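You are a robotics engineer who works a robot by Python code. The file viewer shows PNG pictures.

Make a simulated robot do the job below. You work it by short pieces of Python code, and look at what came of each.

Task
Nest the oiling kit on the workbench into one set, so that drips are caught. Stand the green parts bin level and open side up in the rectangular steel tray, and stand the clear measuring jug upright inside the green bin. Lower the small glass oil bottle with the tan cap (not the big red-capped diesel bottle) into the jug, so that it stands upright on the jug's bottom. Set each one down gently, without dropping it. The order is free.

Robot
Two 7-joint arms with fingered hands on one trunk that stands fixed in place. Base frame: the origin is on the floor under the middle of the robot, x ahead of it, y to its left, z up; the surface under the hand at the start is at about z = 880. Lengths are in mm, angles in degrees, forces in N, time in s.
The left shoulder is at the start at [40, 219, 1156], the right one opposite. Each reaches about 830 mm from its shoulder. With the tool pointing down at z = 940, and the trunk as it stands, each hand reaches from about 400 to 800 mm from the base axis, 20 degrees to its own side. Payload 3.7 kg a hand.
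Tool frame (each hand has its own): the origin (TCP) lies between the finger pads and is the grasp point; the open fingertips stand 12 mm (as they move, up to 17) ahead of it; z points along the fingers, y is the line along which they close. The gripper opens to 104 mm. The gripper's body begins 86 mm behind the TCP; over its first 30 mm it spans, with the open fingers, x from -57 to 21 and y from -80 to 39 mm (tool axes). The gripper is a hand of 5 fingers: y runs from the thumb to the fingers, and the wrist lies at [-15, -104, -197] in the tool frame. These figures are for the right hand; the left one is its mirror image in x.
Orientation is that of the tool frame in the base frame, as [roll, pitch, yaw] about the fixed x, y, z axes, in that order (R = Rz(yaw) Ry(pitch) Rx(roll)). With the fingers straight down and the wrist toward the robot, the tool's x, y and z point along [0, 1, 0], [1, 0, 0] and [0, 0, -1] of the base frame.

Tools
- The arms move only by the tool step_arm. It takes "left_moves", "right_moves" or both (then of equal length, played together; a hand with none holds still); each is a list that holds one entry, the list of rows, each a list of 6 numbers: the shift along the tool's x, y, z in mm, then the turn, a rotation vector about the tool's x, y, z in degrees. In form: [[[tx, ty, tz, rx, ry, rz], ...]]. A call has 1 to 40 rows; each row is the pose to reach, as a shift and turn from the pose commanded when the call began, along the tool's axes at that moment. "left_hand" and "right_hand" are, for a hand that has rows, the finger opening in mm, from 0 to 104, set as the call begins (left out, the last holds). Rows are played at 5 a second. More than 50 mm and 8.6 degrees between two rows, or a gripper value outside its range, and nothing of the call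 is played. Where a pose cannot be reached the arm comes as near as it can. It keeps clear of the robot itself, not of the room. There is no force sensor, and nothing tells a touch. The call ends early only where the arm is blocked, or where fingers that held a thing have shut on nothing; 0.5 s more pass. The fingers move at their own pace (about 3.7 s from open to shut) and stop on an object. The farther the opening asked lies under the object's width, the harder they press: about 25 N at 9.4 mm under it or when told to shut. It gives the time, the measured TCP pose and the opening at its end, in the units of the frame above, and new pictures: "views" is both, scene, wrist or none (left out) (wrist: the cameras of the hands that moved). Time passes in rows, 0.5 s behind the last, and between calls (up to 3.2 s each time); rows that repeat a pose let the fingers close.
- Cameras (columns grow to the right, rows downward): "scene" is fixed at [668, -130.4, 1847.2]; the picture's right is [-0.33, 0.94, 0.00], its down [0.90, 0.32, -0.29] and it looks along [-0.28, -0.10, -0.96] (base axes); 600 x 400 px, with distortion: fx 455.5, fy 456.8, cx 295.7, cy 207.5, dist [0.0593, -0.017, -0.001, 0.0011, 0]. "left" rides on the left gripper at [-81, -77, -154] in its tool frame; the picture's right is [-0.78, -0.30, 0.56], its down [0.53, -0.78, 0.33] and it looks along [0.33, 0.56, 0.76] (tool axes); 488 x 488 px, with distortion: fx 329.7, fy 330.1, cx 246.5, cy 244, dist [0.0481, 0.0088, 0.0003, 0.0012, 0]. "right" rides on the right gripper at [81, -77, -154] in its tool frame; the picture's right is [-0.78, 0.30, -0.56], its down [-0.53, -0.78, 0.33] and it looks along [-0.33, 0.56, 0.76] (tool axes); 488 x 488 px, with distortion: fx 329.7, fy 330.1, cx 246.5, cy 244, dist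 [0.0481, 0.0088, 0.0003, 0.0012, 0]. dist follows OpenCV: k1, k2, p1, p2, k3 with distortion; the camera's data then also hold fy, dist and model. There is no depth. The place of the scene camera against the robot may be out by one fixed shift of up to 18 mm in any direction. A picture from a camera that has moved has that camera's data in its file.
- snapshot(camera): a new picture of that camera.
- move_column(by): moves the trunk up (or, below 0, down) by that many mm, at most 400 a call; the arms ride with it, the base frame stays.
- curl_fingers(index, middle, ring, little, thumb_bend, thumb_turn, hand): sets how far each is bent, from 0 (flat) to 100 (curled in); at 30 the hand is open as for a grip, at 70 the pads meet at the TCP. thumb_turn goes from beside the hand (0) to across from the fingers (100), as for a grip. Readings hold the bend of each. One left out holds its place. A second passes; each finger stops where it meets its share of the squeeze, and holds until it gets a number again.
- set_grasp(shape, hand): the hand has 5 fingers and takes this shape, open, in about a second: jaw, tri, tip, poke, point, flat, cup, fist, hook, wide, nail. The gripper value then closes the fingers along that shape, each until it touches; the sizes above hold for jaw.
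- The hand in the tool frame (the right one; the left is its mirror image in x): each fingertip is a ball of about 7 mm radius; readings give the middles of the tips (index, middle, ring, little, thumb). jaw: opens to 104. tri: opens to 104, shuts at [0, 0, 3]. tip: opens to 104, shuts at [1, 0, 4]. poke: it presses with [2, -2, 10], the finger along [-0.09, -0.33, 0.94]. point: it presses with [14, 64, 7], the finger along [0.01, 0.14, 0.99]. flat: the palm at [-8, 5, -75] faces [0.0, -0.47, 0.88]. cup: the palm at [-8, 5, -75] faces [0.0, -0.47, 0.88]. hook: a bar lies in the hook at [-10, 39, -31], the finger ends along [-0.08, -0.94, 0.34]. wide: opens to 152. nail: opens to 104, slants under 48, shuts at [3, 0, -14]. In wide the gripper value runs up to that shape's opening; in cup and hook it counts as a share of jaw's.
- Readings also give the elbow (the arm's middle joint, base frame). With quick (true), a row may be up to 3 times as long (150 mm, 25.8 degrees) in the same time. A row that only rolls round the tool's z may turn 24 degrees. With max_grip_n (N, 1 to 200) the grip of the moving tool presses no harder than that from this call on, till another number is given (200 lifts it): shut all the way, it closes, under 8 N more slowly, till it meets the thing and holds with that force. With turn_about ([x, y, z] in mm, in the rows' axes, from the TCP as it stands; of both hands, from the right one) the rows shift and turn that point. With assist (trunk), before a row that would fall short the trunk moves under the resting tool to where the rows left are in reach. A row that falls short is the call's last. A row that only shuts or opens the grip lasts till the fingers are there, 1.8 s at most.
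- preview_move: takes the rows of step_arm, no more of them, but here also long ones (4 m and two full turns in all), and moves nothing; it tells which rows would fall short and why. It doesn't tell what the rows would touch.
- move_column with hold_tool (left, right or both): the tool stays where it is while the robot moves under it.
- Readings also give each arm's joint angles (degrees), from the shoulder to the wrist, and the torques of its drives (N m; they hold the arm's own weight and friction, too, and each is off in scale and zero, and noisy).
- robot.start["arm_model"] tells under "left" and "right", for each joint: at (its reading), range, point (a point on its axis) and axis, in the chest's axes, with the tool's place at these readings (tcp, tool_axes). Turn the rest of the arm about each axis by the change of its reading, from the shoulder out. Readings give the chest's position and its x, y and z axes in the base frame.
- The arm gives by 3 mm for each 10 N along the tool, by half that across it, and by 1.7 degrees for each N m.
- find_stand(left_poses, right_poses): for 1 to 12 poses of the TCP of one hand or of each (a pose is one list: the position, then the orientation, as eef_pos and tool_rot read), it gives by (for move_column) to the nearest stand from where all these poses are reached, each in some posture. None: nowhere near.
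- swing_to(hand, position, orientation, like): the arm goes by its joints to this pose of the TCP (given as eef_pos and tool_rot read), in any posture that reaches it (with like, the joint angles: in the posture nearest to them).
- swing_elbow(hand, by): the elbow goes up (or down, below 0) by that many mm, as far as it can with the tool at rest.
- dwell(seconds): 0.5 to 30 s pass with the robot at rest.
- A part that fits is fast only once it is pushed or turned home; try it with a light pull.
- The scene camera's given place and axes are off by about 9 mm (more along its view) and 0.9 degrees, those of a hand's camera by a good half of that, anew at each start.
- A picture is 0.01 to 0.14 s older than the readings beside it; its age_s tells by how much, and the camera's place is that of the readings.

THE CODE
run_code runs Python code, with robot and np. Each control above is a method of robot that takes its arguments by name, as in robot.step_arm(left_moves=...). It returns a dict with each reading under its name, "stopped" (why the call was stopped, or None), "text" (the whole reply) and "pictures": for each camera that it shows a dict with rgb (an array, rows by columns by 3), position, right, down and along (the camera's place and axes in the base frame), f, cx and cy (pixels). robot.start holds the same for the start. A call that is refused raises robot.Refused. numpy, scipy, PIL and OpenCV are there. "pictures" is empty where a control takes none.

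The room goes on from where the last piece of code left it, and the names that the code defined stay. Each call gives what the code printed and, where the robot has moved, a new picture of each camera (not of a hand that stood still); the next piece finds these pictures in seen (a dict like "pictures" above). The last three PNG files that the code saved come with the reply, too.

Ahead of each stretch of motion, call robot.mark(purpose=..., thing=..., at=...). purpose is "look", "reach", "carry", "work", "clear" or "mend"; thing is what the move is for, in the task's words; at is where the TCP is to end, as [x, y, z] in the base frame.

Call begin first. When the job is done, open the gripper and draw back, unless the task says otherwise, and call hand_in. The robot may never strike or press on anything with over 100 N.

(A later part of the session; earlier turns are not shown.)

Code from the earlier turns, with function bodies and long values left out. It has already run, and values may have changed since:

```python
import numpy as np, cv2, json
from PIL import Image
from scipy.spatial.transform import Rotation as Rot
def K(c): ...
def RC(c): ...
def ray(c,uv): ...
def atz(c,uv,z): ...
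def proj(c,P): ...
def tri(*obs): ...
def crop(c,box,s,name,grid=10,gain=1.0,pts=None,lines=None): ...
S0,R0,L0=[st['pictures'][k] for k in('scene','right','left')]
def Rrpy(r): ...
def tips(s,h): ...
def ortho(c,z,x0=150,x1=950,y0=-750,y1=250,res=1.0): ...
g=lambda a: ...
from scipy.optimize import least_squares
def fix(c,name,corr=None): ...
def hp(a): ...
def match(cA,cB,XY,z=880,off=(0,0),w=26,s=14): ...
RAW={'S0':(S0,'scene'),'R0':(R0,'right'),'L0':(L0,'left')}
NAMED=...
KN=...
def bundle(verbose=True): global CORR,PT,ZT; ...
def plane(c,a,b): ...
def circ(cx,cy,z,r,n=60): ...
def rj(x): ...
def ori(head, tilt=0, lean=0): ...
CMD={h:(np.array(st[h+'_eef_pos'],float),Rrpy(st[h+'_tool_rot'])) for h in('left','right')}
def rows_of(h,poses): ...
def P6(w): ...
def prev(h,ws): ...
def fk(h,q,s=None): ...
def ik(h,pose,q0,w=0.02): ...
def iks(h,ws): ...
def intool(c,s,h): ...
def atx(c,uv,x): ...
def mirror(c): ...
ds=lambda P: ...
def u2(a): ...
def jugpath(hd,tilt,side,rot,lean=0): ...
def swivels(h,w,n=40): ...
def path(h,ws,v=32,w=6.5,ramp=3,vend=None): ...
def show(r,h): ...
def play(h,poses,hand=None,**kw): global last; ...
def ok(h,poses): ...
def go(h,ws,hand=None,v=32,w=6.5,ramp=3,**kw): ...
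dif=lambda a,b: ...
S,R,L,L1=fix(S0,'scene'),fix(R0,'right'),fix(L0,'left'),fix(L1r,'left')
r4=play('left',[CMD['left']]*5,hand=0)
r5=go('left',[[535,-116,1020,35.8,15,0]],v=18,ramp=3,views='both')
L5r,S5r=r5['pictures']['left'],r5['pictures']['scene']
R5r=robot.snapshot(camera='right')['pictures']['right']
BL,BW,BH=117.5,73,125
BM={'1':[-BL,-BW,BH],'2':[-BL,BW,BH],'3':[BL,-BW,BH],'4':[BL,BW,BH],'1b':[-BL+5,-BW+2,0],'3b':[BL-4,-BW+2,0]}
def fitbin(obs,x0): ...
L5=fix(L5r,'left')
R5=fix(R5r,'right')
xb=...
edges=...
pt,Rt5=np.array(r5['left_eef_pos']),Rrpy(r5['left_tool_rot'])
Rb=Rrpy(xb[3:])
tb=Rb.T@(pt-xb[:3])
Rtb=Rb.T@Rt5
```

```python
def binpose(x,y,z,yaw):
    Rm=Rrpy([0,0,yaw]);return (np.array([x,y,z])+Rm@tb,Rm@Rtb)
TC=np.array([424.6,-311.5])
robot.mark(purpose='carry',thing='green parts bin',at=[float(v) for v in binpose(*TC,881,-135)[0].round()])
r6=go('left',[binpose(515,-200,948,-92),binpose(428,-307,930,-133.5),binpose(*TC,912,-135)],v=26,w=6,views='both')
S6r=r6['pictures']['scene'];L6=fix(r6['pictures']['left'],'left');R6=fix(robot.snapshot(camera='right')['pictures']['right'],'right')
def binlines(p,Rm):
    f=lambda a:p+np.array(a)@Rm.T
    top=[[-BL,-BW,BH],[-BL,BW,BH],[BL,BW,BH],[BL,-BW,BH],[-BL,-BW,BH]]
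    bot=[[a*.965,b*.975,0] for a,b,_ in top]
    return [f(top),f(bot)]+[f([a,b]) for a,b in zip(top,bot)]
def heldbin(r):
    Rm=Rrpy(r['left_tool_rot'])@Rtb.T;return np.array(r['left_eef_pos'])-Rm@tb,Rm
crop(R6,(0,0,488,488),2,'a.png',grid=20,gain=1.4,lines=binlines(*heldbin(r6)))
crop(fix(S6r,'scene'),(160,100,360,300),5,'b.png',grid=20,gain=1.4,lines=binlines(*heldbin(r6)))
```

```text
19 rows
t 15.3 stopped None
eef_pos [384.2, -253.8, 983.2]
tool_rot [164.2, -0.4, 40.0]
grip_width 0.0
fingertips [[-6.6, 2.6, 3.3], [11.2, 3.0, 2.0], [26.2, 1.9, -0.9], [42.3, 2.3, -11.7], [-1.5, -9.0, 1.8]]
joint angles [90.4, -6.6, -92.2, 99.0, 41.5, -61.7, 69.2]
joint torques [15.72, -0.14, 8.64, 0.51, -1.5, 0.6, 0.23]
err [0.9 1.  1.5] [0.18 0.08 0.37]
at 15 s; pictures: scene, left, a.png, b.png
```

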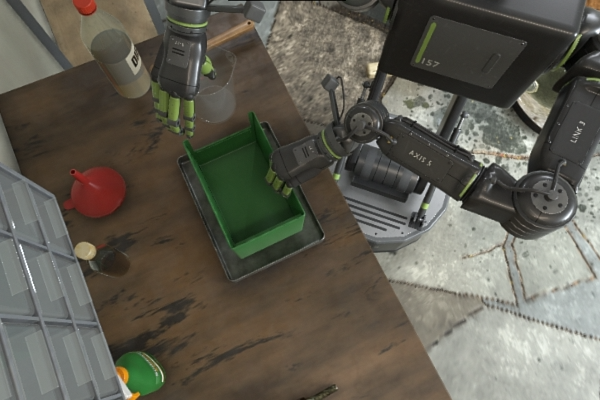

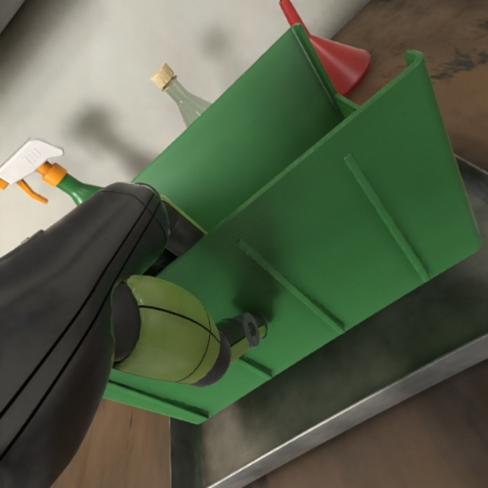

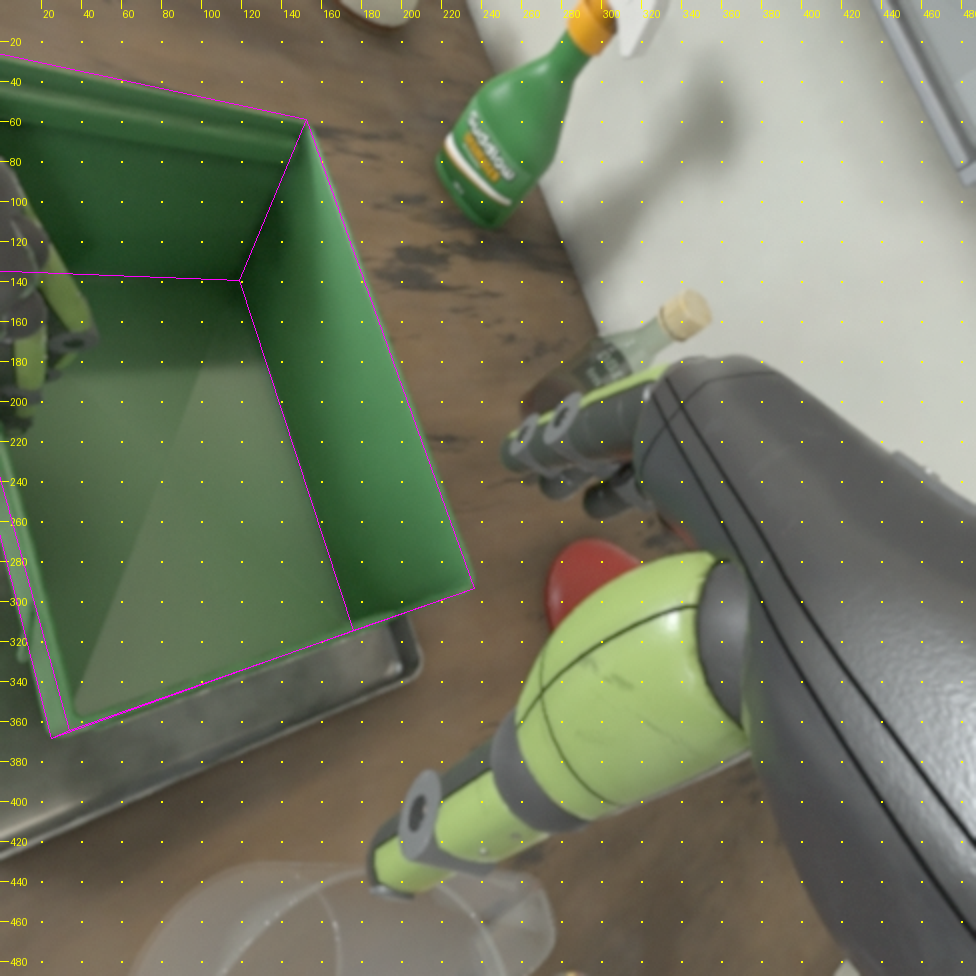

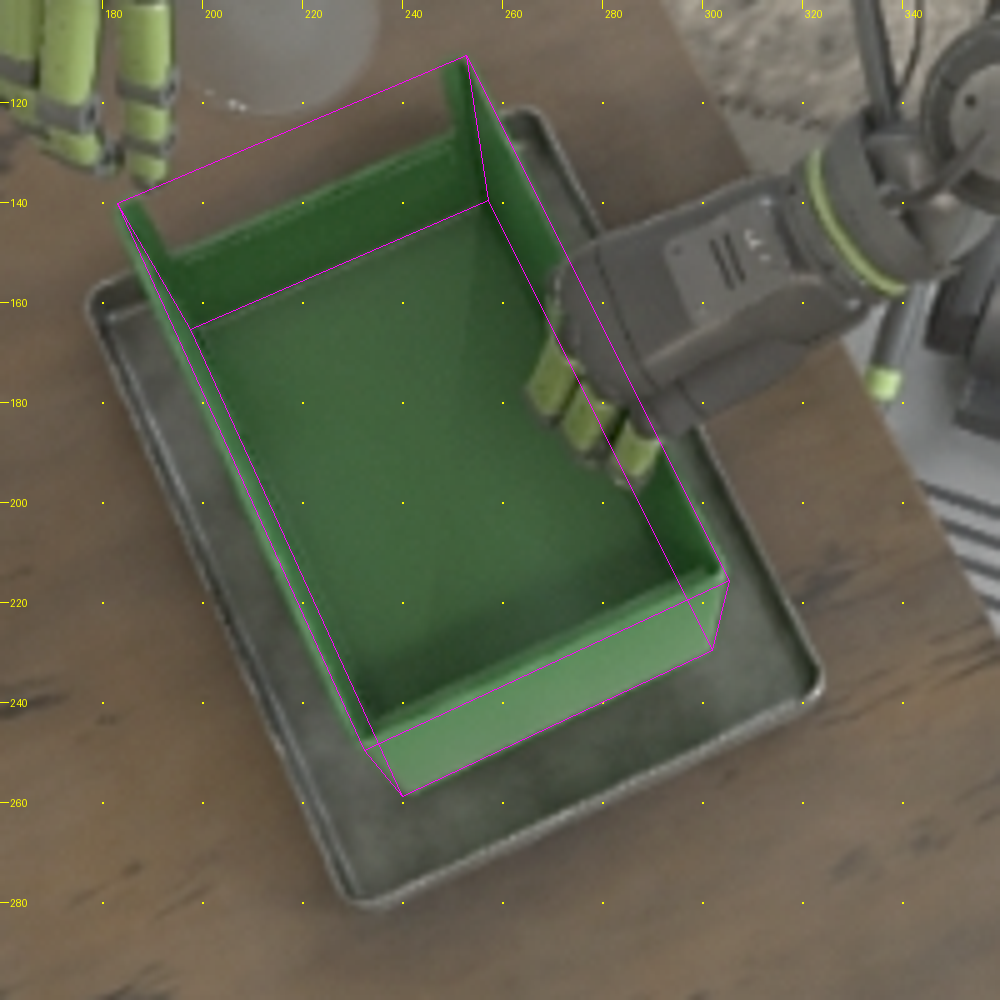

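```python
L6r=r6['pictures']['left']
r7=go('left',[binpose(*TC,878,-135)],v=7,ramp=2,views='both')
R7=fix(robot.snapshot(camera='right')['pictures']['right'],'right')
print(heldbin(r7)[0])
crop(R7,(0,0,300,440),2,'a.png',grid=20,gain=1.4,lines=binlines(*heldbin(r7)))
Image.fromarray(dif(L6r,r7['pictures']['left'])).save('b.png')
```

```text
8 rows
t 17.1 stopped None
eef_pos [382.7, -255.1, 952.1]
tool_rot [163.8, -0.5, 39.9]
grip_width 0.0
fingertips [[-6.6, 2.6, 3.3], [11.2, 3.0, 2.0], [26.2, 1.9, -0.9], [42.3, 2.3, -11.7], [-1.5, -9.0, 1.8]]
joint angles [83.7, -6.6, -92.5, 98.5, 35.4, -62.4, 67.9]
joint torques [12.62, -0.92, 5.13, 0.81, -0.76, 0.24, 0.08]
err [-0.6 -0.3  4.4] [-0.06 -0.25  0.27]
[ 424.55242627 -311.68618086  882.60535747]
at 17 s; pictures: scene, left, a.png, b.png
```

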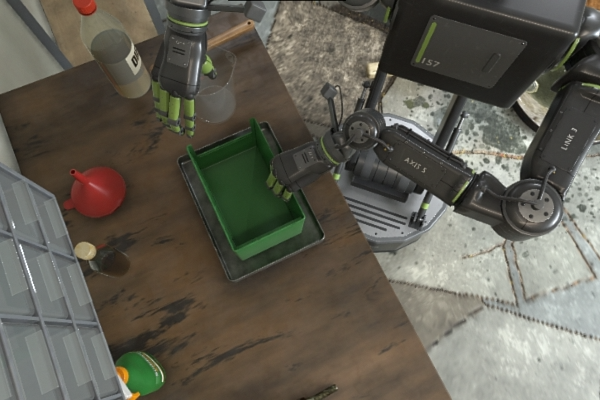

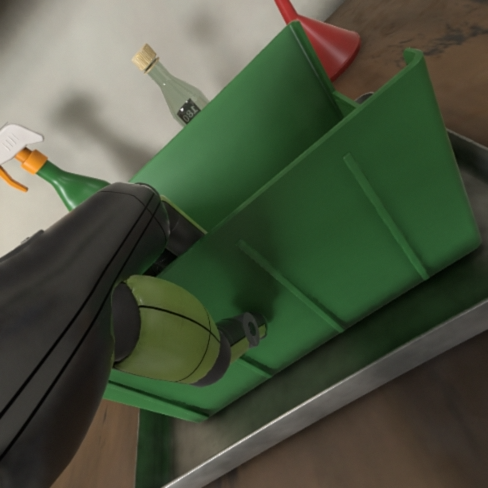

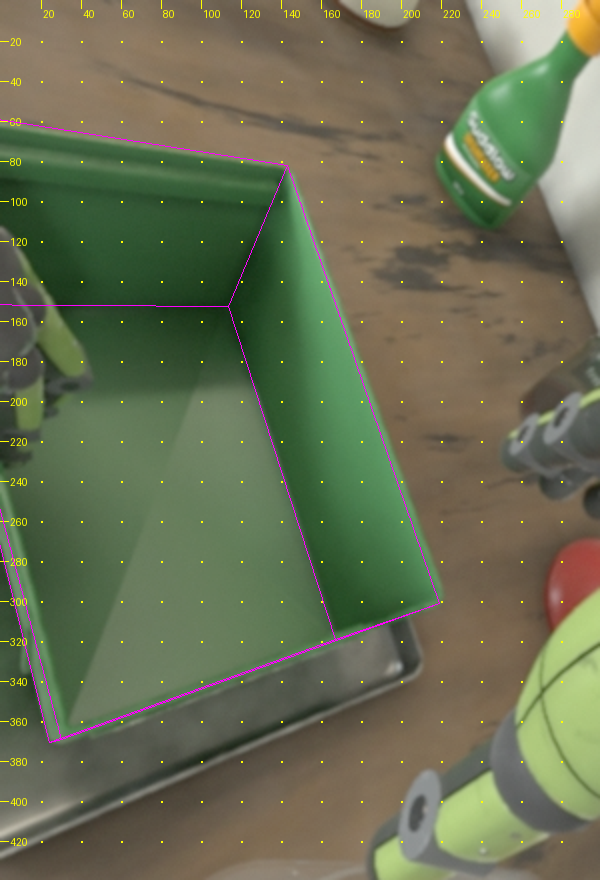

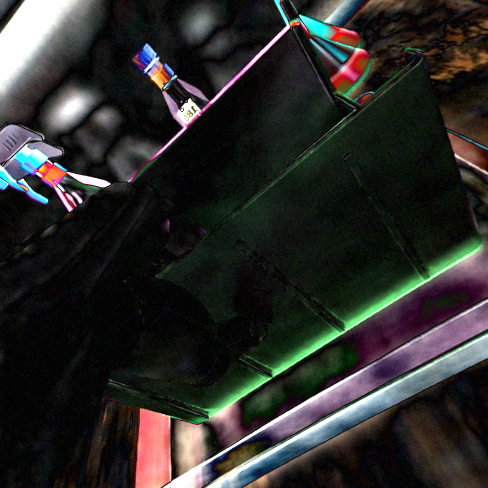

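```python
L7r=r7['pictures']['left']
robot.mark(purpose='clear',thing='green parts bin',at=[400,-100,1095])
p,Rm=CMD['left']
r8=play('left',[(p+[0,0,1],Rm)]*4,hand=36)
r9=go('left',[(p+[0,0,60],Rm),(p+[0,6,100],Rm),[400,-100,1095,-70,15,0]],v=30)
```

```text
4 rows
t 18.4 stopped None
eef_pos [383.8, -257.6, 950.1]
tool_rot [163.9, -0.5, 39.9]
grip_width 36.3
fingertips [[-6.0, 26.1, 3.3], [11.2, 24.0, 4.1], [26.4, 24.8, 0.6], [43.2, 28.6, -12.4], [-0.9, -25.9, 2.4]]
joint angles [83.5, -6.6, -92.7, 98.4, 35.2, -62.3, 67.9]
joint torques [13.42, -1.15, 6.89, 1.58, -0.9, 0.37, 0.11]
err [ 0.5 -2.8  1.4] [ 0.01 -0.19  0.27]
13 rows
t 21.4 stopped None
eef_pos [398.0, -99.8, 1096.6]
tool_rot [164.7, -0.1, 20.3]
grip_width 37.3
fingertips [[-6.7, 23.9, 4.7], [11.2, 25.4, 3.4], [27.1, 26.3, 1.0], [43.2, 28.6, -12.4], [-0.9, -25.9, 2.4]]
joint angles [97.8, 25.3, -78.3, 112.0, 83.1, -51.9, 23.9]
joint torques [14.25, 0.34, 6.51, -0.29, -0.34, 0.82, 0.2]
err [-2.   0.2  1.6] [-0.25 -0.2   0.3 ]
at 21 s; pictures: scene, left
```

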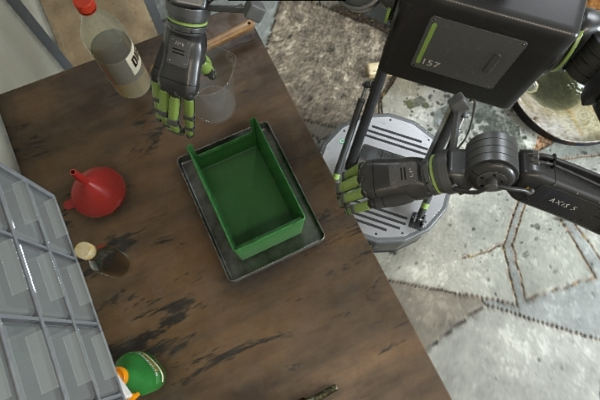

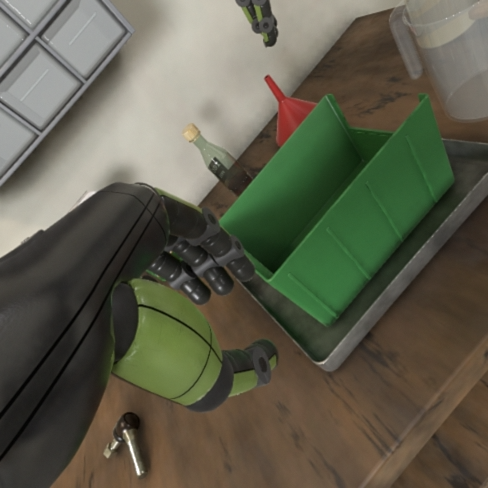

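```python
L9r,S9r=seen['left'],seen['scene'];R9r=robot.snapshot(camera='right')['pictures']['right']
L9,S9,R9=fix(L9r,'left'),fix(S9r,'scene'),fix(R9r,'right')
s=least_squares(rj,[233,-474,1020,55,46]);J=s.x;print(J.round(1))
jl=[circ(J[0],J[1],J[2],J[3]),circ(J[0],J[1],ZT+3,J[4])]
bl=binlines(np.array([*TC,882]),Rrpy([0,0,-135]))
crop(L9,(310,0,488,200),6,'a.png',gain=1.2,lines=jl+bl)
crop(L9,(90,0,300,210),5,'b.png',gain=1.2,pts=np.vstack([tips(r9,'right'),PT['cap']]))
crop(S9,(160,30,340,290),5,'c.png',gain=1.4,lines=jl+bl)
```

```text
[ 233.  -474.5 1024.9   59.4   48.8]
at 21 s; pictures: a.png, b.png, c.png
```

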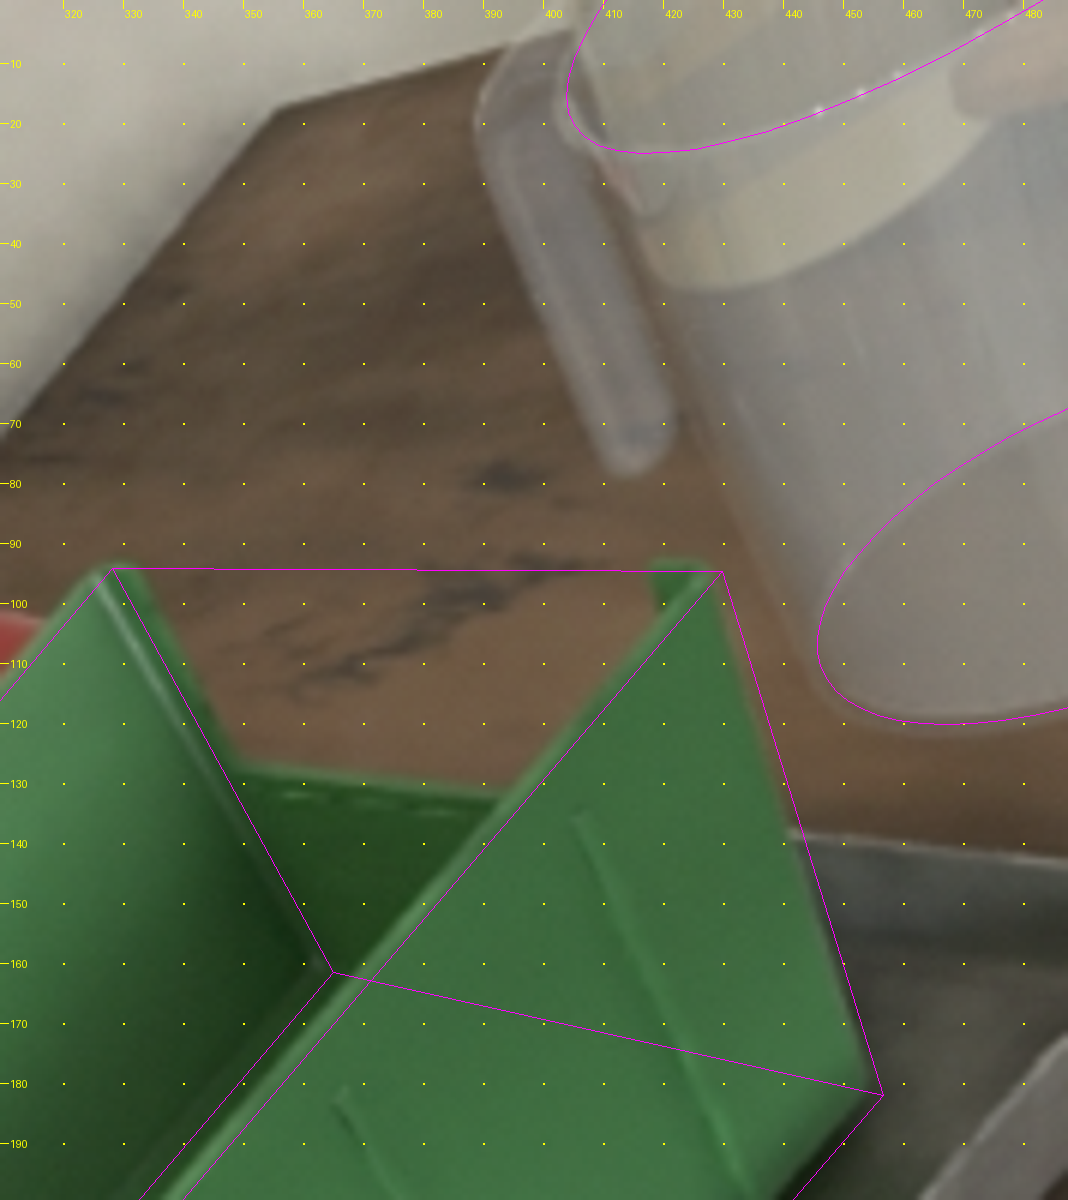

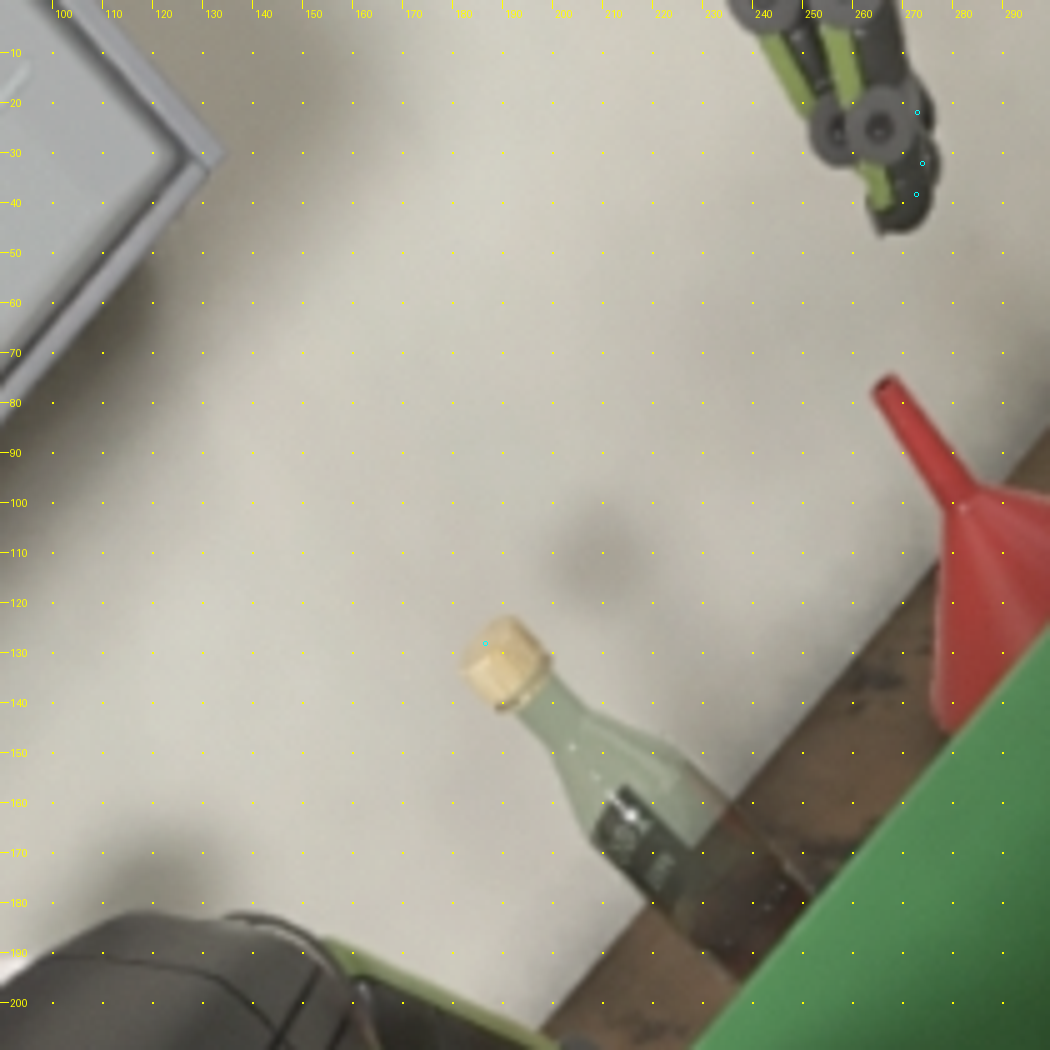

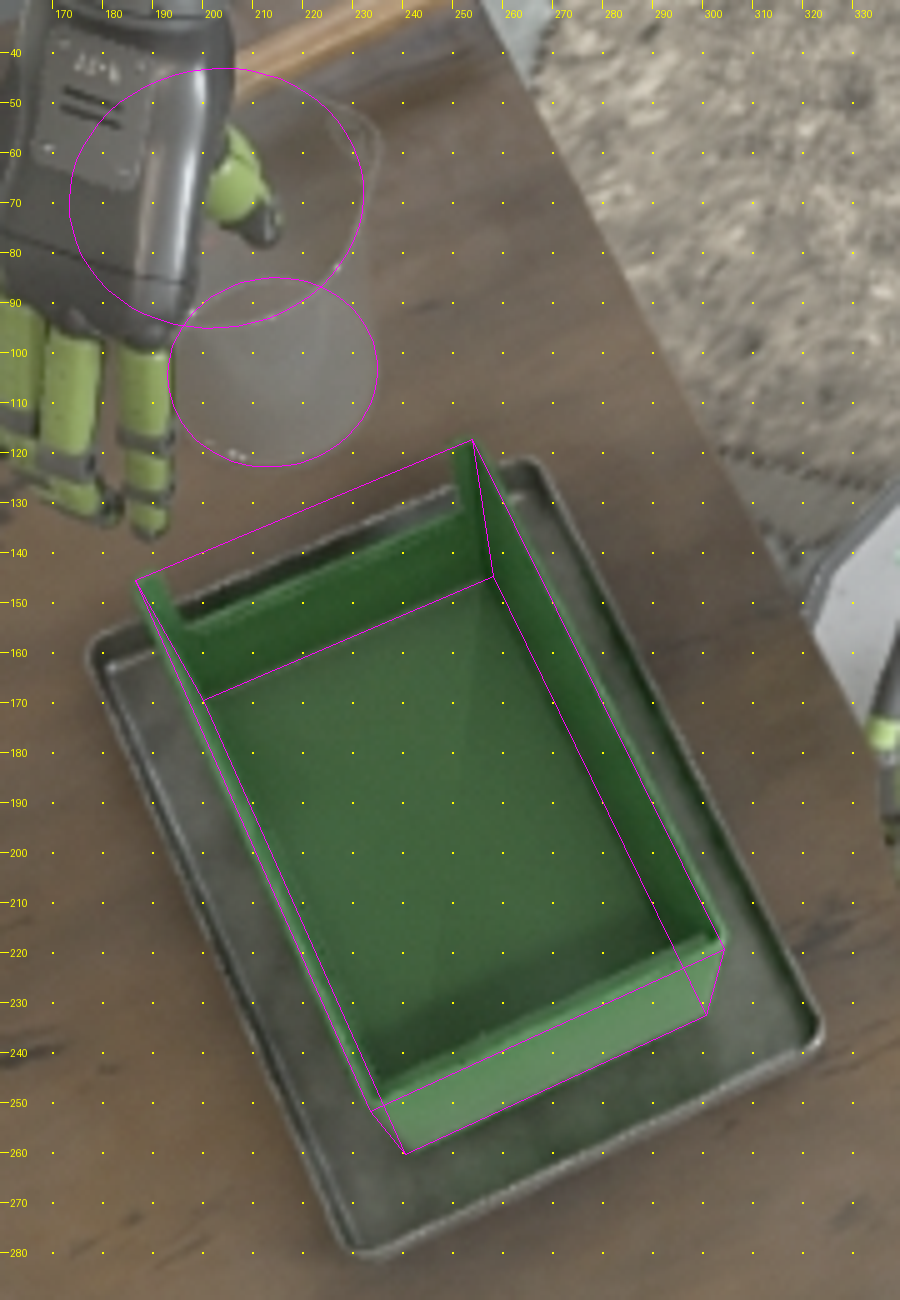

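```python
RAW['L9']=(L9r,'left');RAW['R9']=(R9r,'right')
NAMED['cap']['L9']=(186,127.3)
NAMED.update({'cab':{'S0':(54.5,194),'R0':(481.5,92.5),'L9':(134.5,30)},'fun':{'S0':(72.5,171.3),'L9':(266.3,76)},
 'D3':{'S0':(254,116.8),'L9':(427.3,93.5)},'D4':{'S0':(186.3,144.5),'L9':(325.5,93.3)}})
KN.append(('L9',tips(r9,'right')[0],(269.5,39.5),1.5))
bundle()
S,R,L9,R9=fix(S0,'scene'),fix(R0,'right'),fix(L9r,'left'),fix(R9r,'right')
s=least_squares(rj,[233,-474,1020,55,46]);J=s.x;print(J.round(1));JC=J[:2]
print('spout',np.degrees(np.arctan2(*(atz(S,(234.5,55),J[2])[:2]-JC)[::-1])))
for p in[(268,440),(277,467)]:
    d=atz(R,p,J[2]-10)[:2]-JC;print(np.hypot(*d),np.degrees(np.arctan2(d[1],d[0])))
xb2=fitbin([(S,'1',(304.5,218)),(S,'2',(233.3,250.7)),(S,'3',(254,116.8)),(S,'4',(186.3,144.5)),(L9,'3',(427.3,93.5)),(L9,'4',(325.5,93.3))],[425,-311,882,0,0,-135])
JT=xb2[:2]-14*u2(45)
def jugpose(c,zb,hd,tilt):
    a=c-56.3*u2(hd)+2.5*u2(hd+90);return [*a,zb+146-30,hd,tilt,0]
for hd,tilt in[(20,14),(22,14),(18,12)]:
    W=[jugpose(JC,ZT+65,hd,tilt),jugpose(JC,ZT,hd,tilt),jugpose(JC,ZT+150,hd,tilt),jugpose((JC+JT)/2,ZT+160,hd+31,tilt),jugpose(JT,ZT+150,hd+62,tilt),jugpose(JT,ZT+5,hd+62,tilt)]
    iks('right',W);prev('right',W)
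```

```text
{'scene': array([-0.47,  3.13,  0.93, -0.95,  0.7 , -0.18]), 'left': array([-0.29,  0.2 , -1.06,  0.25,  0.32, -0.14]), 'right': array([ 4.42, -2.21,  3.95,  0.06, -0.42,  0.15])} 879.6674873979912 0.4787072634059744 1.7529577665943634
B1 [ 410.1   -6.9 1003.9]
B2 [ 528.5   77.1 1005.1]
B3 [ 546.  -196.  1004.4]
B4 [ 665.  -111.  1005.3]
T2 [ 604.4 -282.6  908.8]
T3 [ 395.2 -491.9  907.1]
cap [ 648.1 -521.2 1050.9]
spot [ 445.  -291.4  882. ]
C1 [ 473.4  -27.9 1001.7]
C4 [ 729.9 -134.7 1003.9]
C3 [ 611.1 -221.3 1004.1]
cab [ 593.4 -520.4 1202.3]
fun [ 516.5 -629.9 1005.8]
D3 [ 290.5 -342.9 1009.7]
D4 [ 393.8 -445.6 1011. ]
[ 233.  -474.6 1024.9   59.4   48.7]
spout 136.92112700534872
92.12052839354568 -36.645809030091264
91.36928279170361 -49.52573216860843
[ 4.292e+02 -3.086e+02  8.899e+02  4.000e-01  2.200e+00 -1.349e+02] [ 0.4 -0.  -0.2  0.2  0.   0.2 -0.1  0.7  0.  -0.1  0.3 -0.4]
[ 179. -491. 1061.   20.   14.    0.] [102. 142. -76. 119. 126. -74. -41.] 0.0 elbow [-194. -430. 1112.]
[ 179. -491.  996.   20.   14.    0.] [106. 146. -89. 121. 121. -69. -48.] 0.0 elbow [-202. -415. 1089.]
[ 179. -491. 1146.   20.   14.    0.] [ 94. 136. -59. 113. 133. -81. -34.] 0.0 elbow [-177. -451. 1151.]
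[ 289. -439. 1156.   51.   14.    0.] [ 91. 107. -58. 101. 136. -87. -44.] 0.0 elbow [ -39. -527. 1165.]
[ 409. -374. 1146.   82.   14.    0.] [  92.   73.  -62.   78.  135. -100.  -60.] 0.0 elbow [ 147. -518. 1169.]
[ 409. -374. 1001.   82.   14.    0.] [ 75.  80. -71.  86. 137. -83. -78.] 0.0 elbow [ 111. -528. 1144.]
every row is in reach
right fingertips at the last pose, as now bent (base frame): [[410.0, -316.0, 1013.0], [427.0, -317.0, 1012.0], [444.0, -320.0, 1016.0], [458.0, -329.0, 1034.0], [400.0, -429.0, 986.0]]
[ 180. -493. 1061.   22.   14.    0.] [102. 141. -76. 117. 127. -75. -43.] 0.0 elbow [-190. -434. 1113.]
[ 180. -493.  996.   22.   14.    0.] [106. 144. -89. 119. 122. -70. -50.] 0.0 elbow [-198. -419. 1090.]
[ 180. -493. 1146.   22.   14.    0.] [ 94. 135. -59. 111. 133. -82. -36.] 0.0 elbow [-173. -455. 1151.]
[ 290. -440. 1156.   53.   14.    0.] [ 91. 106. -59. 100. 137. -89. -46.] 0.0 elbow [ -32. -528. 1165.]
[ 411. -374. 1146.   84.   14.    0.] [  92.   72.  -62.   76.  135. -102.  -62.] 0.0 elbow [ 153. -515. 1170.]
[ 411. -374. 1001.   84.   14.    0.] [ 76.  79. -70.  84. 137. -85. -80.] 0.0 elbow [ 118. -526. 1143.]
every row is in reach
right fingertips at the last pose, as now bent (base frame): [[410.0, -316.0, 1013.0], [427.0, -317.0, 1012.0], [444.0, -319.0, 1016.0], [458.0, -327.0, 1034.0], [404.0, -430.0, 986.0]]
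[ 179. -490. 1061.   18.   12.    0.] [100. 142. -75. 120. 124. -73. -38.] 0.0 elbow [-197. -429. 1121.]
[ 179. -490.  996.   18.   12.    0.] [103. 146. -88. 122. 119. -67. -45.] 0.0 elbow [-205. -414. 1098.]
[ 179. -490. 1146.   18.   12.    0.] [ 92. 137. -57. 114. 132. -80. -32.] 0.0 elbow [-180. -449. 1160.]
[ 287. -437. 1156.   49.   12.    0.] [ 89. 108. -56. 103. 135. -87. -41.] 0.0 elbow [ -41. -526. 1169.]
[ 407. -374. 1146.   80.   12.    0.] [  91.   74.  -59.   80.  132. -100.  -57.] 0.0 elbow [ 145. -518. 1167.]
[ 407. -374. 1001.   80.   12.    0.] [ 74.  81. -68.  88. 135. -81. -75.] 0.0 elbow [ 105. -530. 1145.]
every row is in reach
right fingertips at the last pose, as now bent (base frame): [[410.0, -315.0, 1011.0], [427.0, -317.0, 1010.0], [444.0, -321.0, 1014.0], [457.0, -329.0, 1032.0], [396.0, -429.0, 988.0]]
at 21 s; pictures: scene
```

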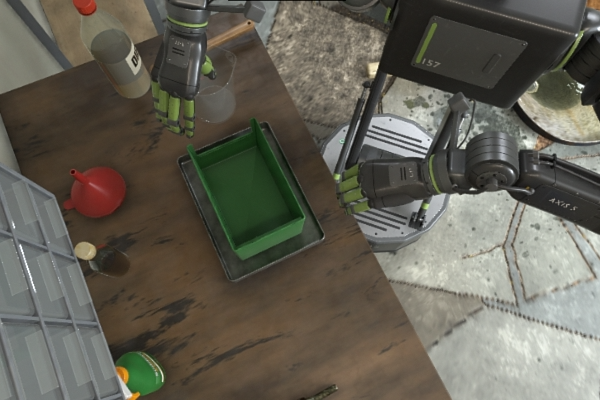

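```python
BC=np.mean([atz(S,uv,1008)[:2] for uv in[(304.5,218),(233.3,250.7),(254,116.8),(186.3,144.5)]],0);print(BC)
JT=BC-14*u2(45)
g0=jugpose(JC,ZT,21,13)
robot.mark(purpose='reach',thing='clear measuring jug',at=[round(float(v)) for v in g0[:3]])
r10=go('right',[[g0[0]+14,g0[1]+6,1072,19.5,12,0],[g0[0],g0[1],1042,21,13,0]],hand=60,views='both')
R10r=r10['pictures']['right'];R10=fix(R10r,'right');S10=fix(r10['pictures']['scene'],'scene')
jl=[circ(J[0],J[1],J[2],J[3]),circ(J[0],J[1],ZT+3,J[4])]
crop(R10,(0,0,488,488),2,'a.png',grid=20,gain=1.2,lines=jl)
crop(S10,(140,0,300,140),6,'b.png',grid=20,gain=1.4,lines=jl)
```

```text
[ 423.08890437 -312.70851084]
10 rows
t 24.5 stopped None
eef_pos [178.9, -491.1, 1043.2]
tool_rot [167.1, 0.0, 111.1]
grip_width 61.1
fingertips [[6.4, 36.9, 3.5], [-11.6, 36.8, 4.3], [-27.1, 38.0, -0.3], [-41.9, 39.7, -12.7], [0.3, -37.0, 3.5]]
joint angles [96.5, 143.6, -78.3, 120.0, 128.2, -69.8, -46.0]
joint torques [-5.77, -0.74, 5.59, -0.07, 0.68, 0.66, 0.05]
err [-0.7  1.3  1.2] [-0.04  0.09  0.1 ]
at 25 s; pictures: scene, right, a.png, b.png
```

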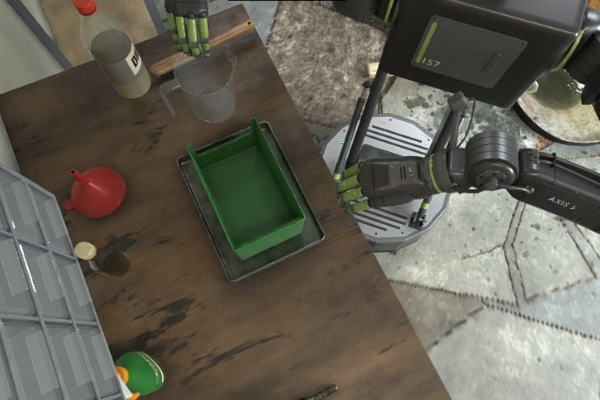

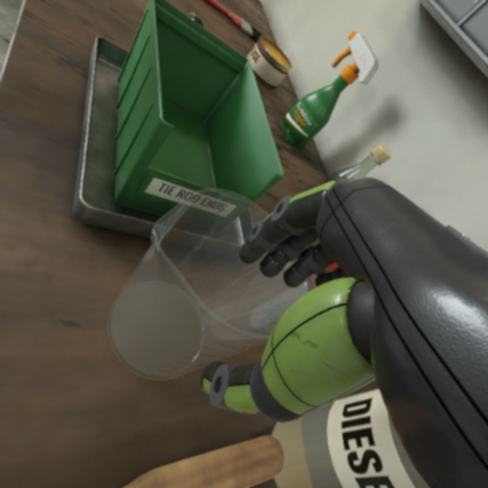

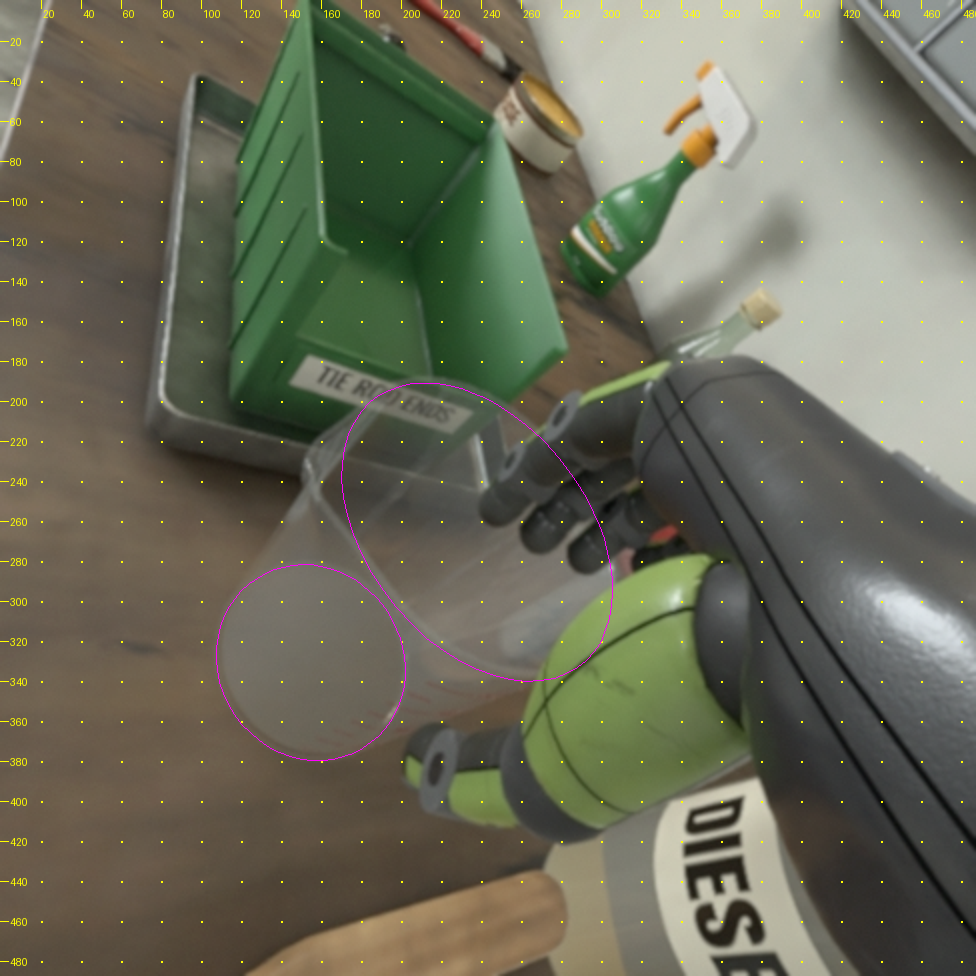

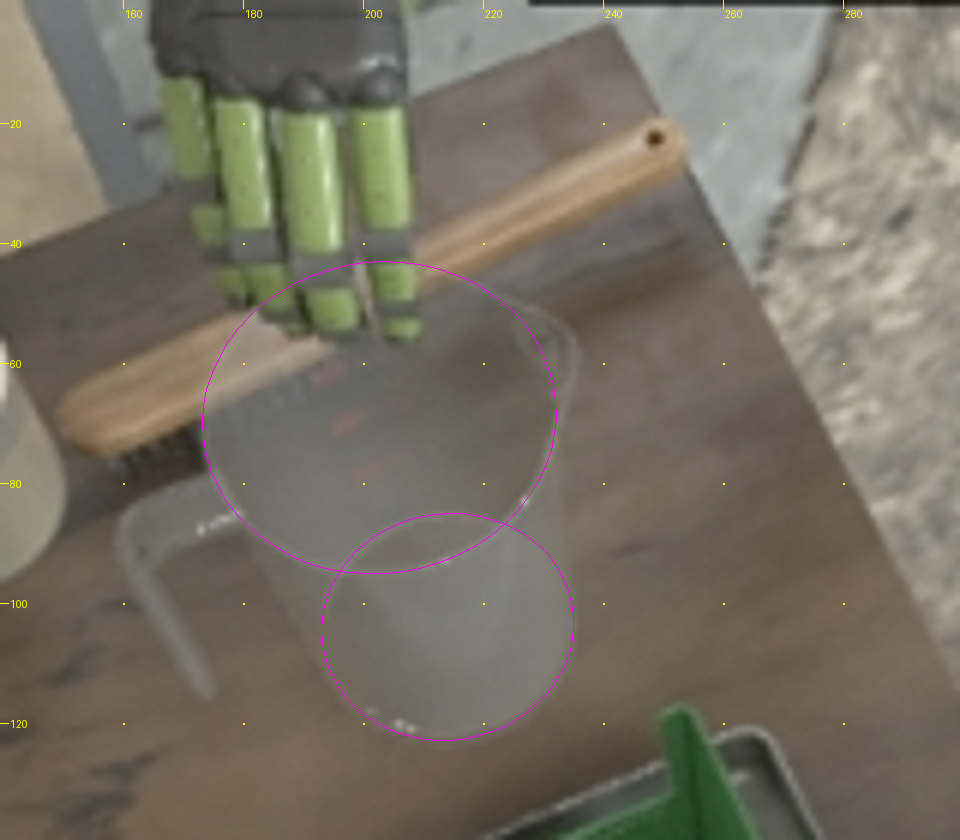

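```python
r11=go('right',[[g0[0],g0[1],995,21,13,0]],v=16,ramp=2,hand=52,views='wrist')
r12=robot.curl_fingers(index=76,middle=76,thumb_bend=74,hand='right');last=r12;show(r12,'right');print(r12['right_bend'])
```

```text
6 rows
t 26.2 stopped None
eef_pos [177.8, -491.1, 996.3]
tool_rot [167.1, 0.0, 111.1]
grip_width 51.2
fingertips [[6.2, 32.7, 3.3], [-11.5, 32.8, 4.4], [-27.4, 34.0, -0.1], [-42.1, 36.2, -11.8], [0.0, -32.8, 3.1]]
joint angles [99.2, 145.3, -88.0, 120.9, 124.2, -65.6, -50.8]
joint torques [-5.72, -1.9, 5.55, 0.88, 0.63, 0.76, 0.07]
err [-1.8  1.3  1.3] [-0.04  0.09  0.1 ]
t 27.5 stopped None
eef_pos [178.3, -491.1, 995.9]
tool_rot [167.2, 0.0, 111.1]
grip_width 0.0
fingertips [[6.0, 8.6, 0.5], [-9.8, 5.9, -2.0], [-27.4, 34.0, -0.1], [-42.1, 36.2, -11.8], [4.4, -5.2, 1.5]]
joint angles [99.1, 145.2, -88.1, 120.9, 124.1, -65.6, -50.7]
joint torques [-5.81, -2.0, 5.88, 0.59, 0.76, 0.7, 0.04]
err [-1.3  1.3  0.9] [-0.07  0.19  0.1 ]
[71.0, 72.0, 50.0, 50.0, 71.0, 100.0]
at 27 s; pictures: scene, right
```

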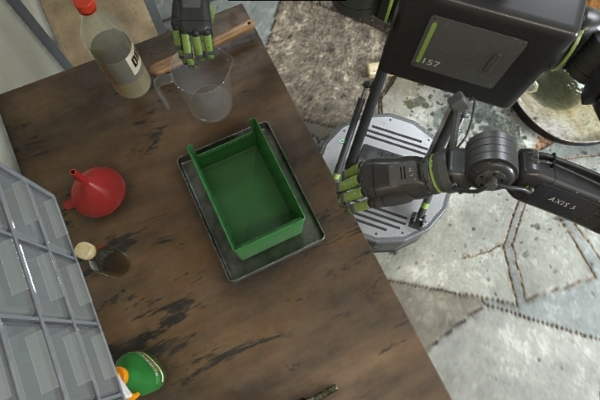

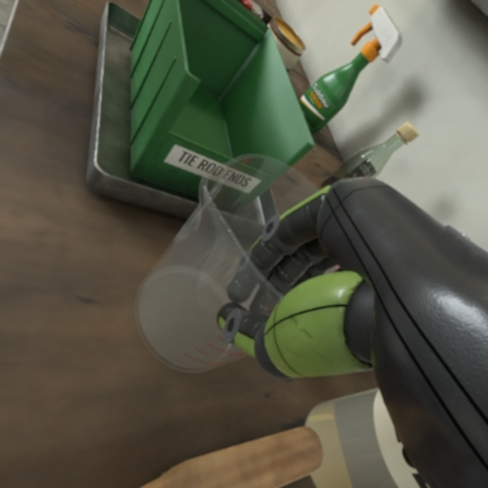

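```python
R12r=seen['right']
g1=jugpose(JT,ZT+5,83,13)
robot.mark(purpose='carry',thing='clear measuring jug',at=[round(float(v)) for v in g1[:3]])
r13=go('right',[[g0[0],g0[1],1040,21,13,0]],v=14,ramp=3,views='both')
R13r=r13['pictures']['right'];R13=fix(R13r,'right');S13=fix(r13['pictures']['scene'],'scene');L13=fix(robot.snapshot(camera='left')['pictures']['left'],'left')
crop(R13,(110,130,350,400),4,'a.png',gain=1.3)
crop(S13,(135,10,255,130),8,'b.png',gain=1.4)
crop(L13,(348,0,488,140),6,'c.png',gain=1.3)
```

```text
7 rows
t 29.1 stopped None
eef_pos [177.4, -492.7, 1041.2]
tool_rot [167.3, -0.2, 111.1]
grip_width 0.0
fingertips [[6.3, 10.0, 0.2], [-10.7, 7.1, -1.9], [-27.4, 34.0, -0.1], [-42.1, 36.2, -11.8], [3.7, -3.8, 1.7]]
joint angles [96.3, 143.4, -78.8, 119.6, 128.0, -69.7, -46.4]
joint torques [-5.33, -1.3, 5.91, -0.59, 0.93, 0.82, -0.01]
err [-2.2 -0.3  1.2] [0.08 0.35 0.1 ]
at 29 s; pictures: scene, right, a.png, b.png, c.png
```

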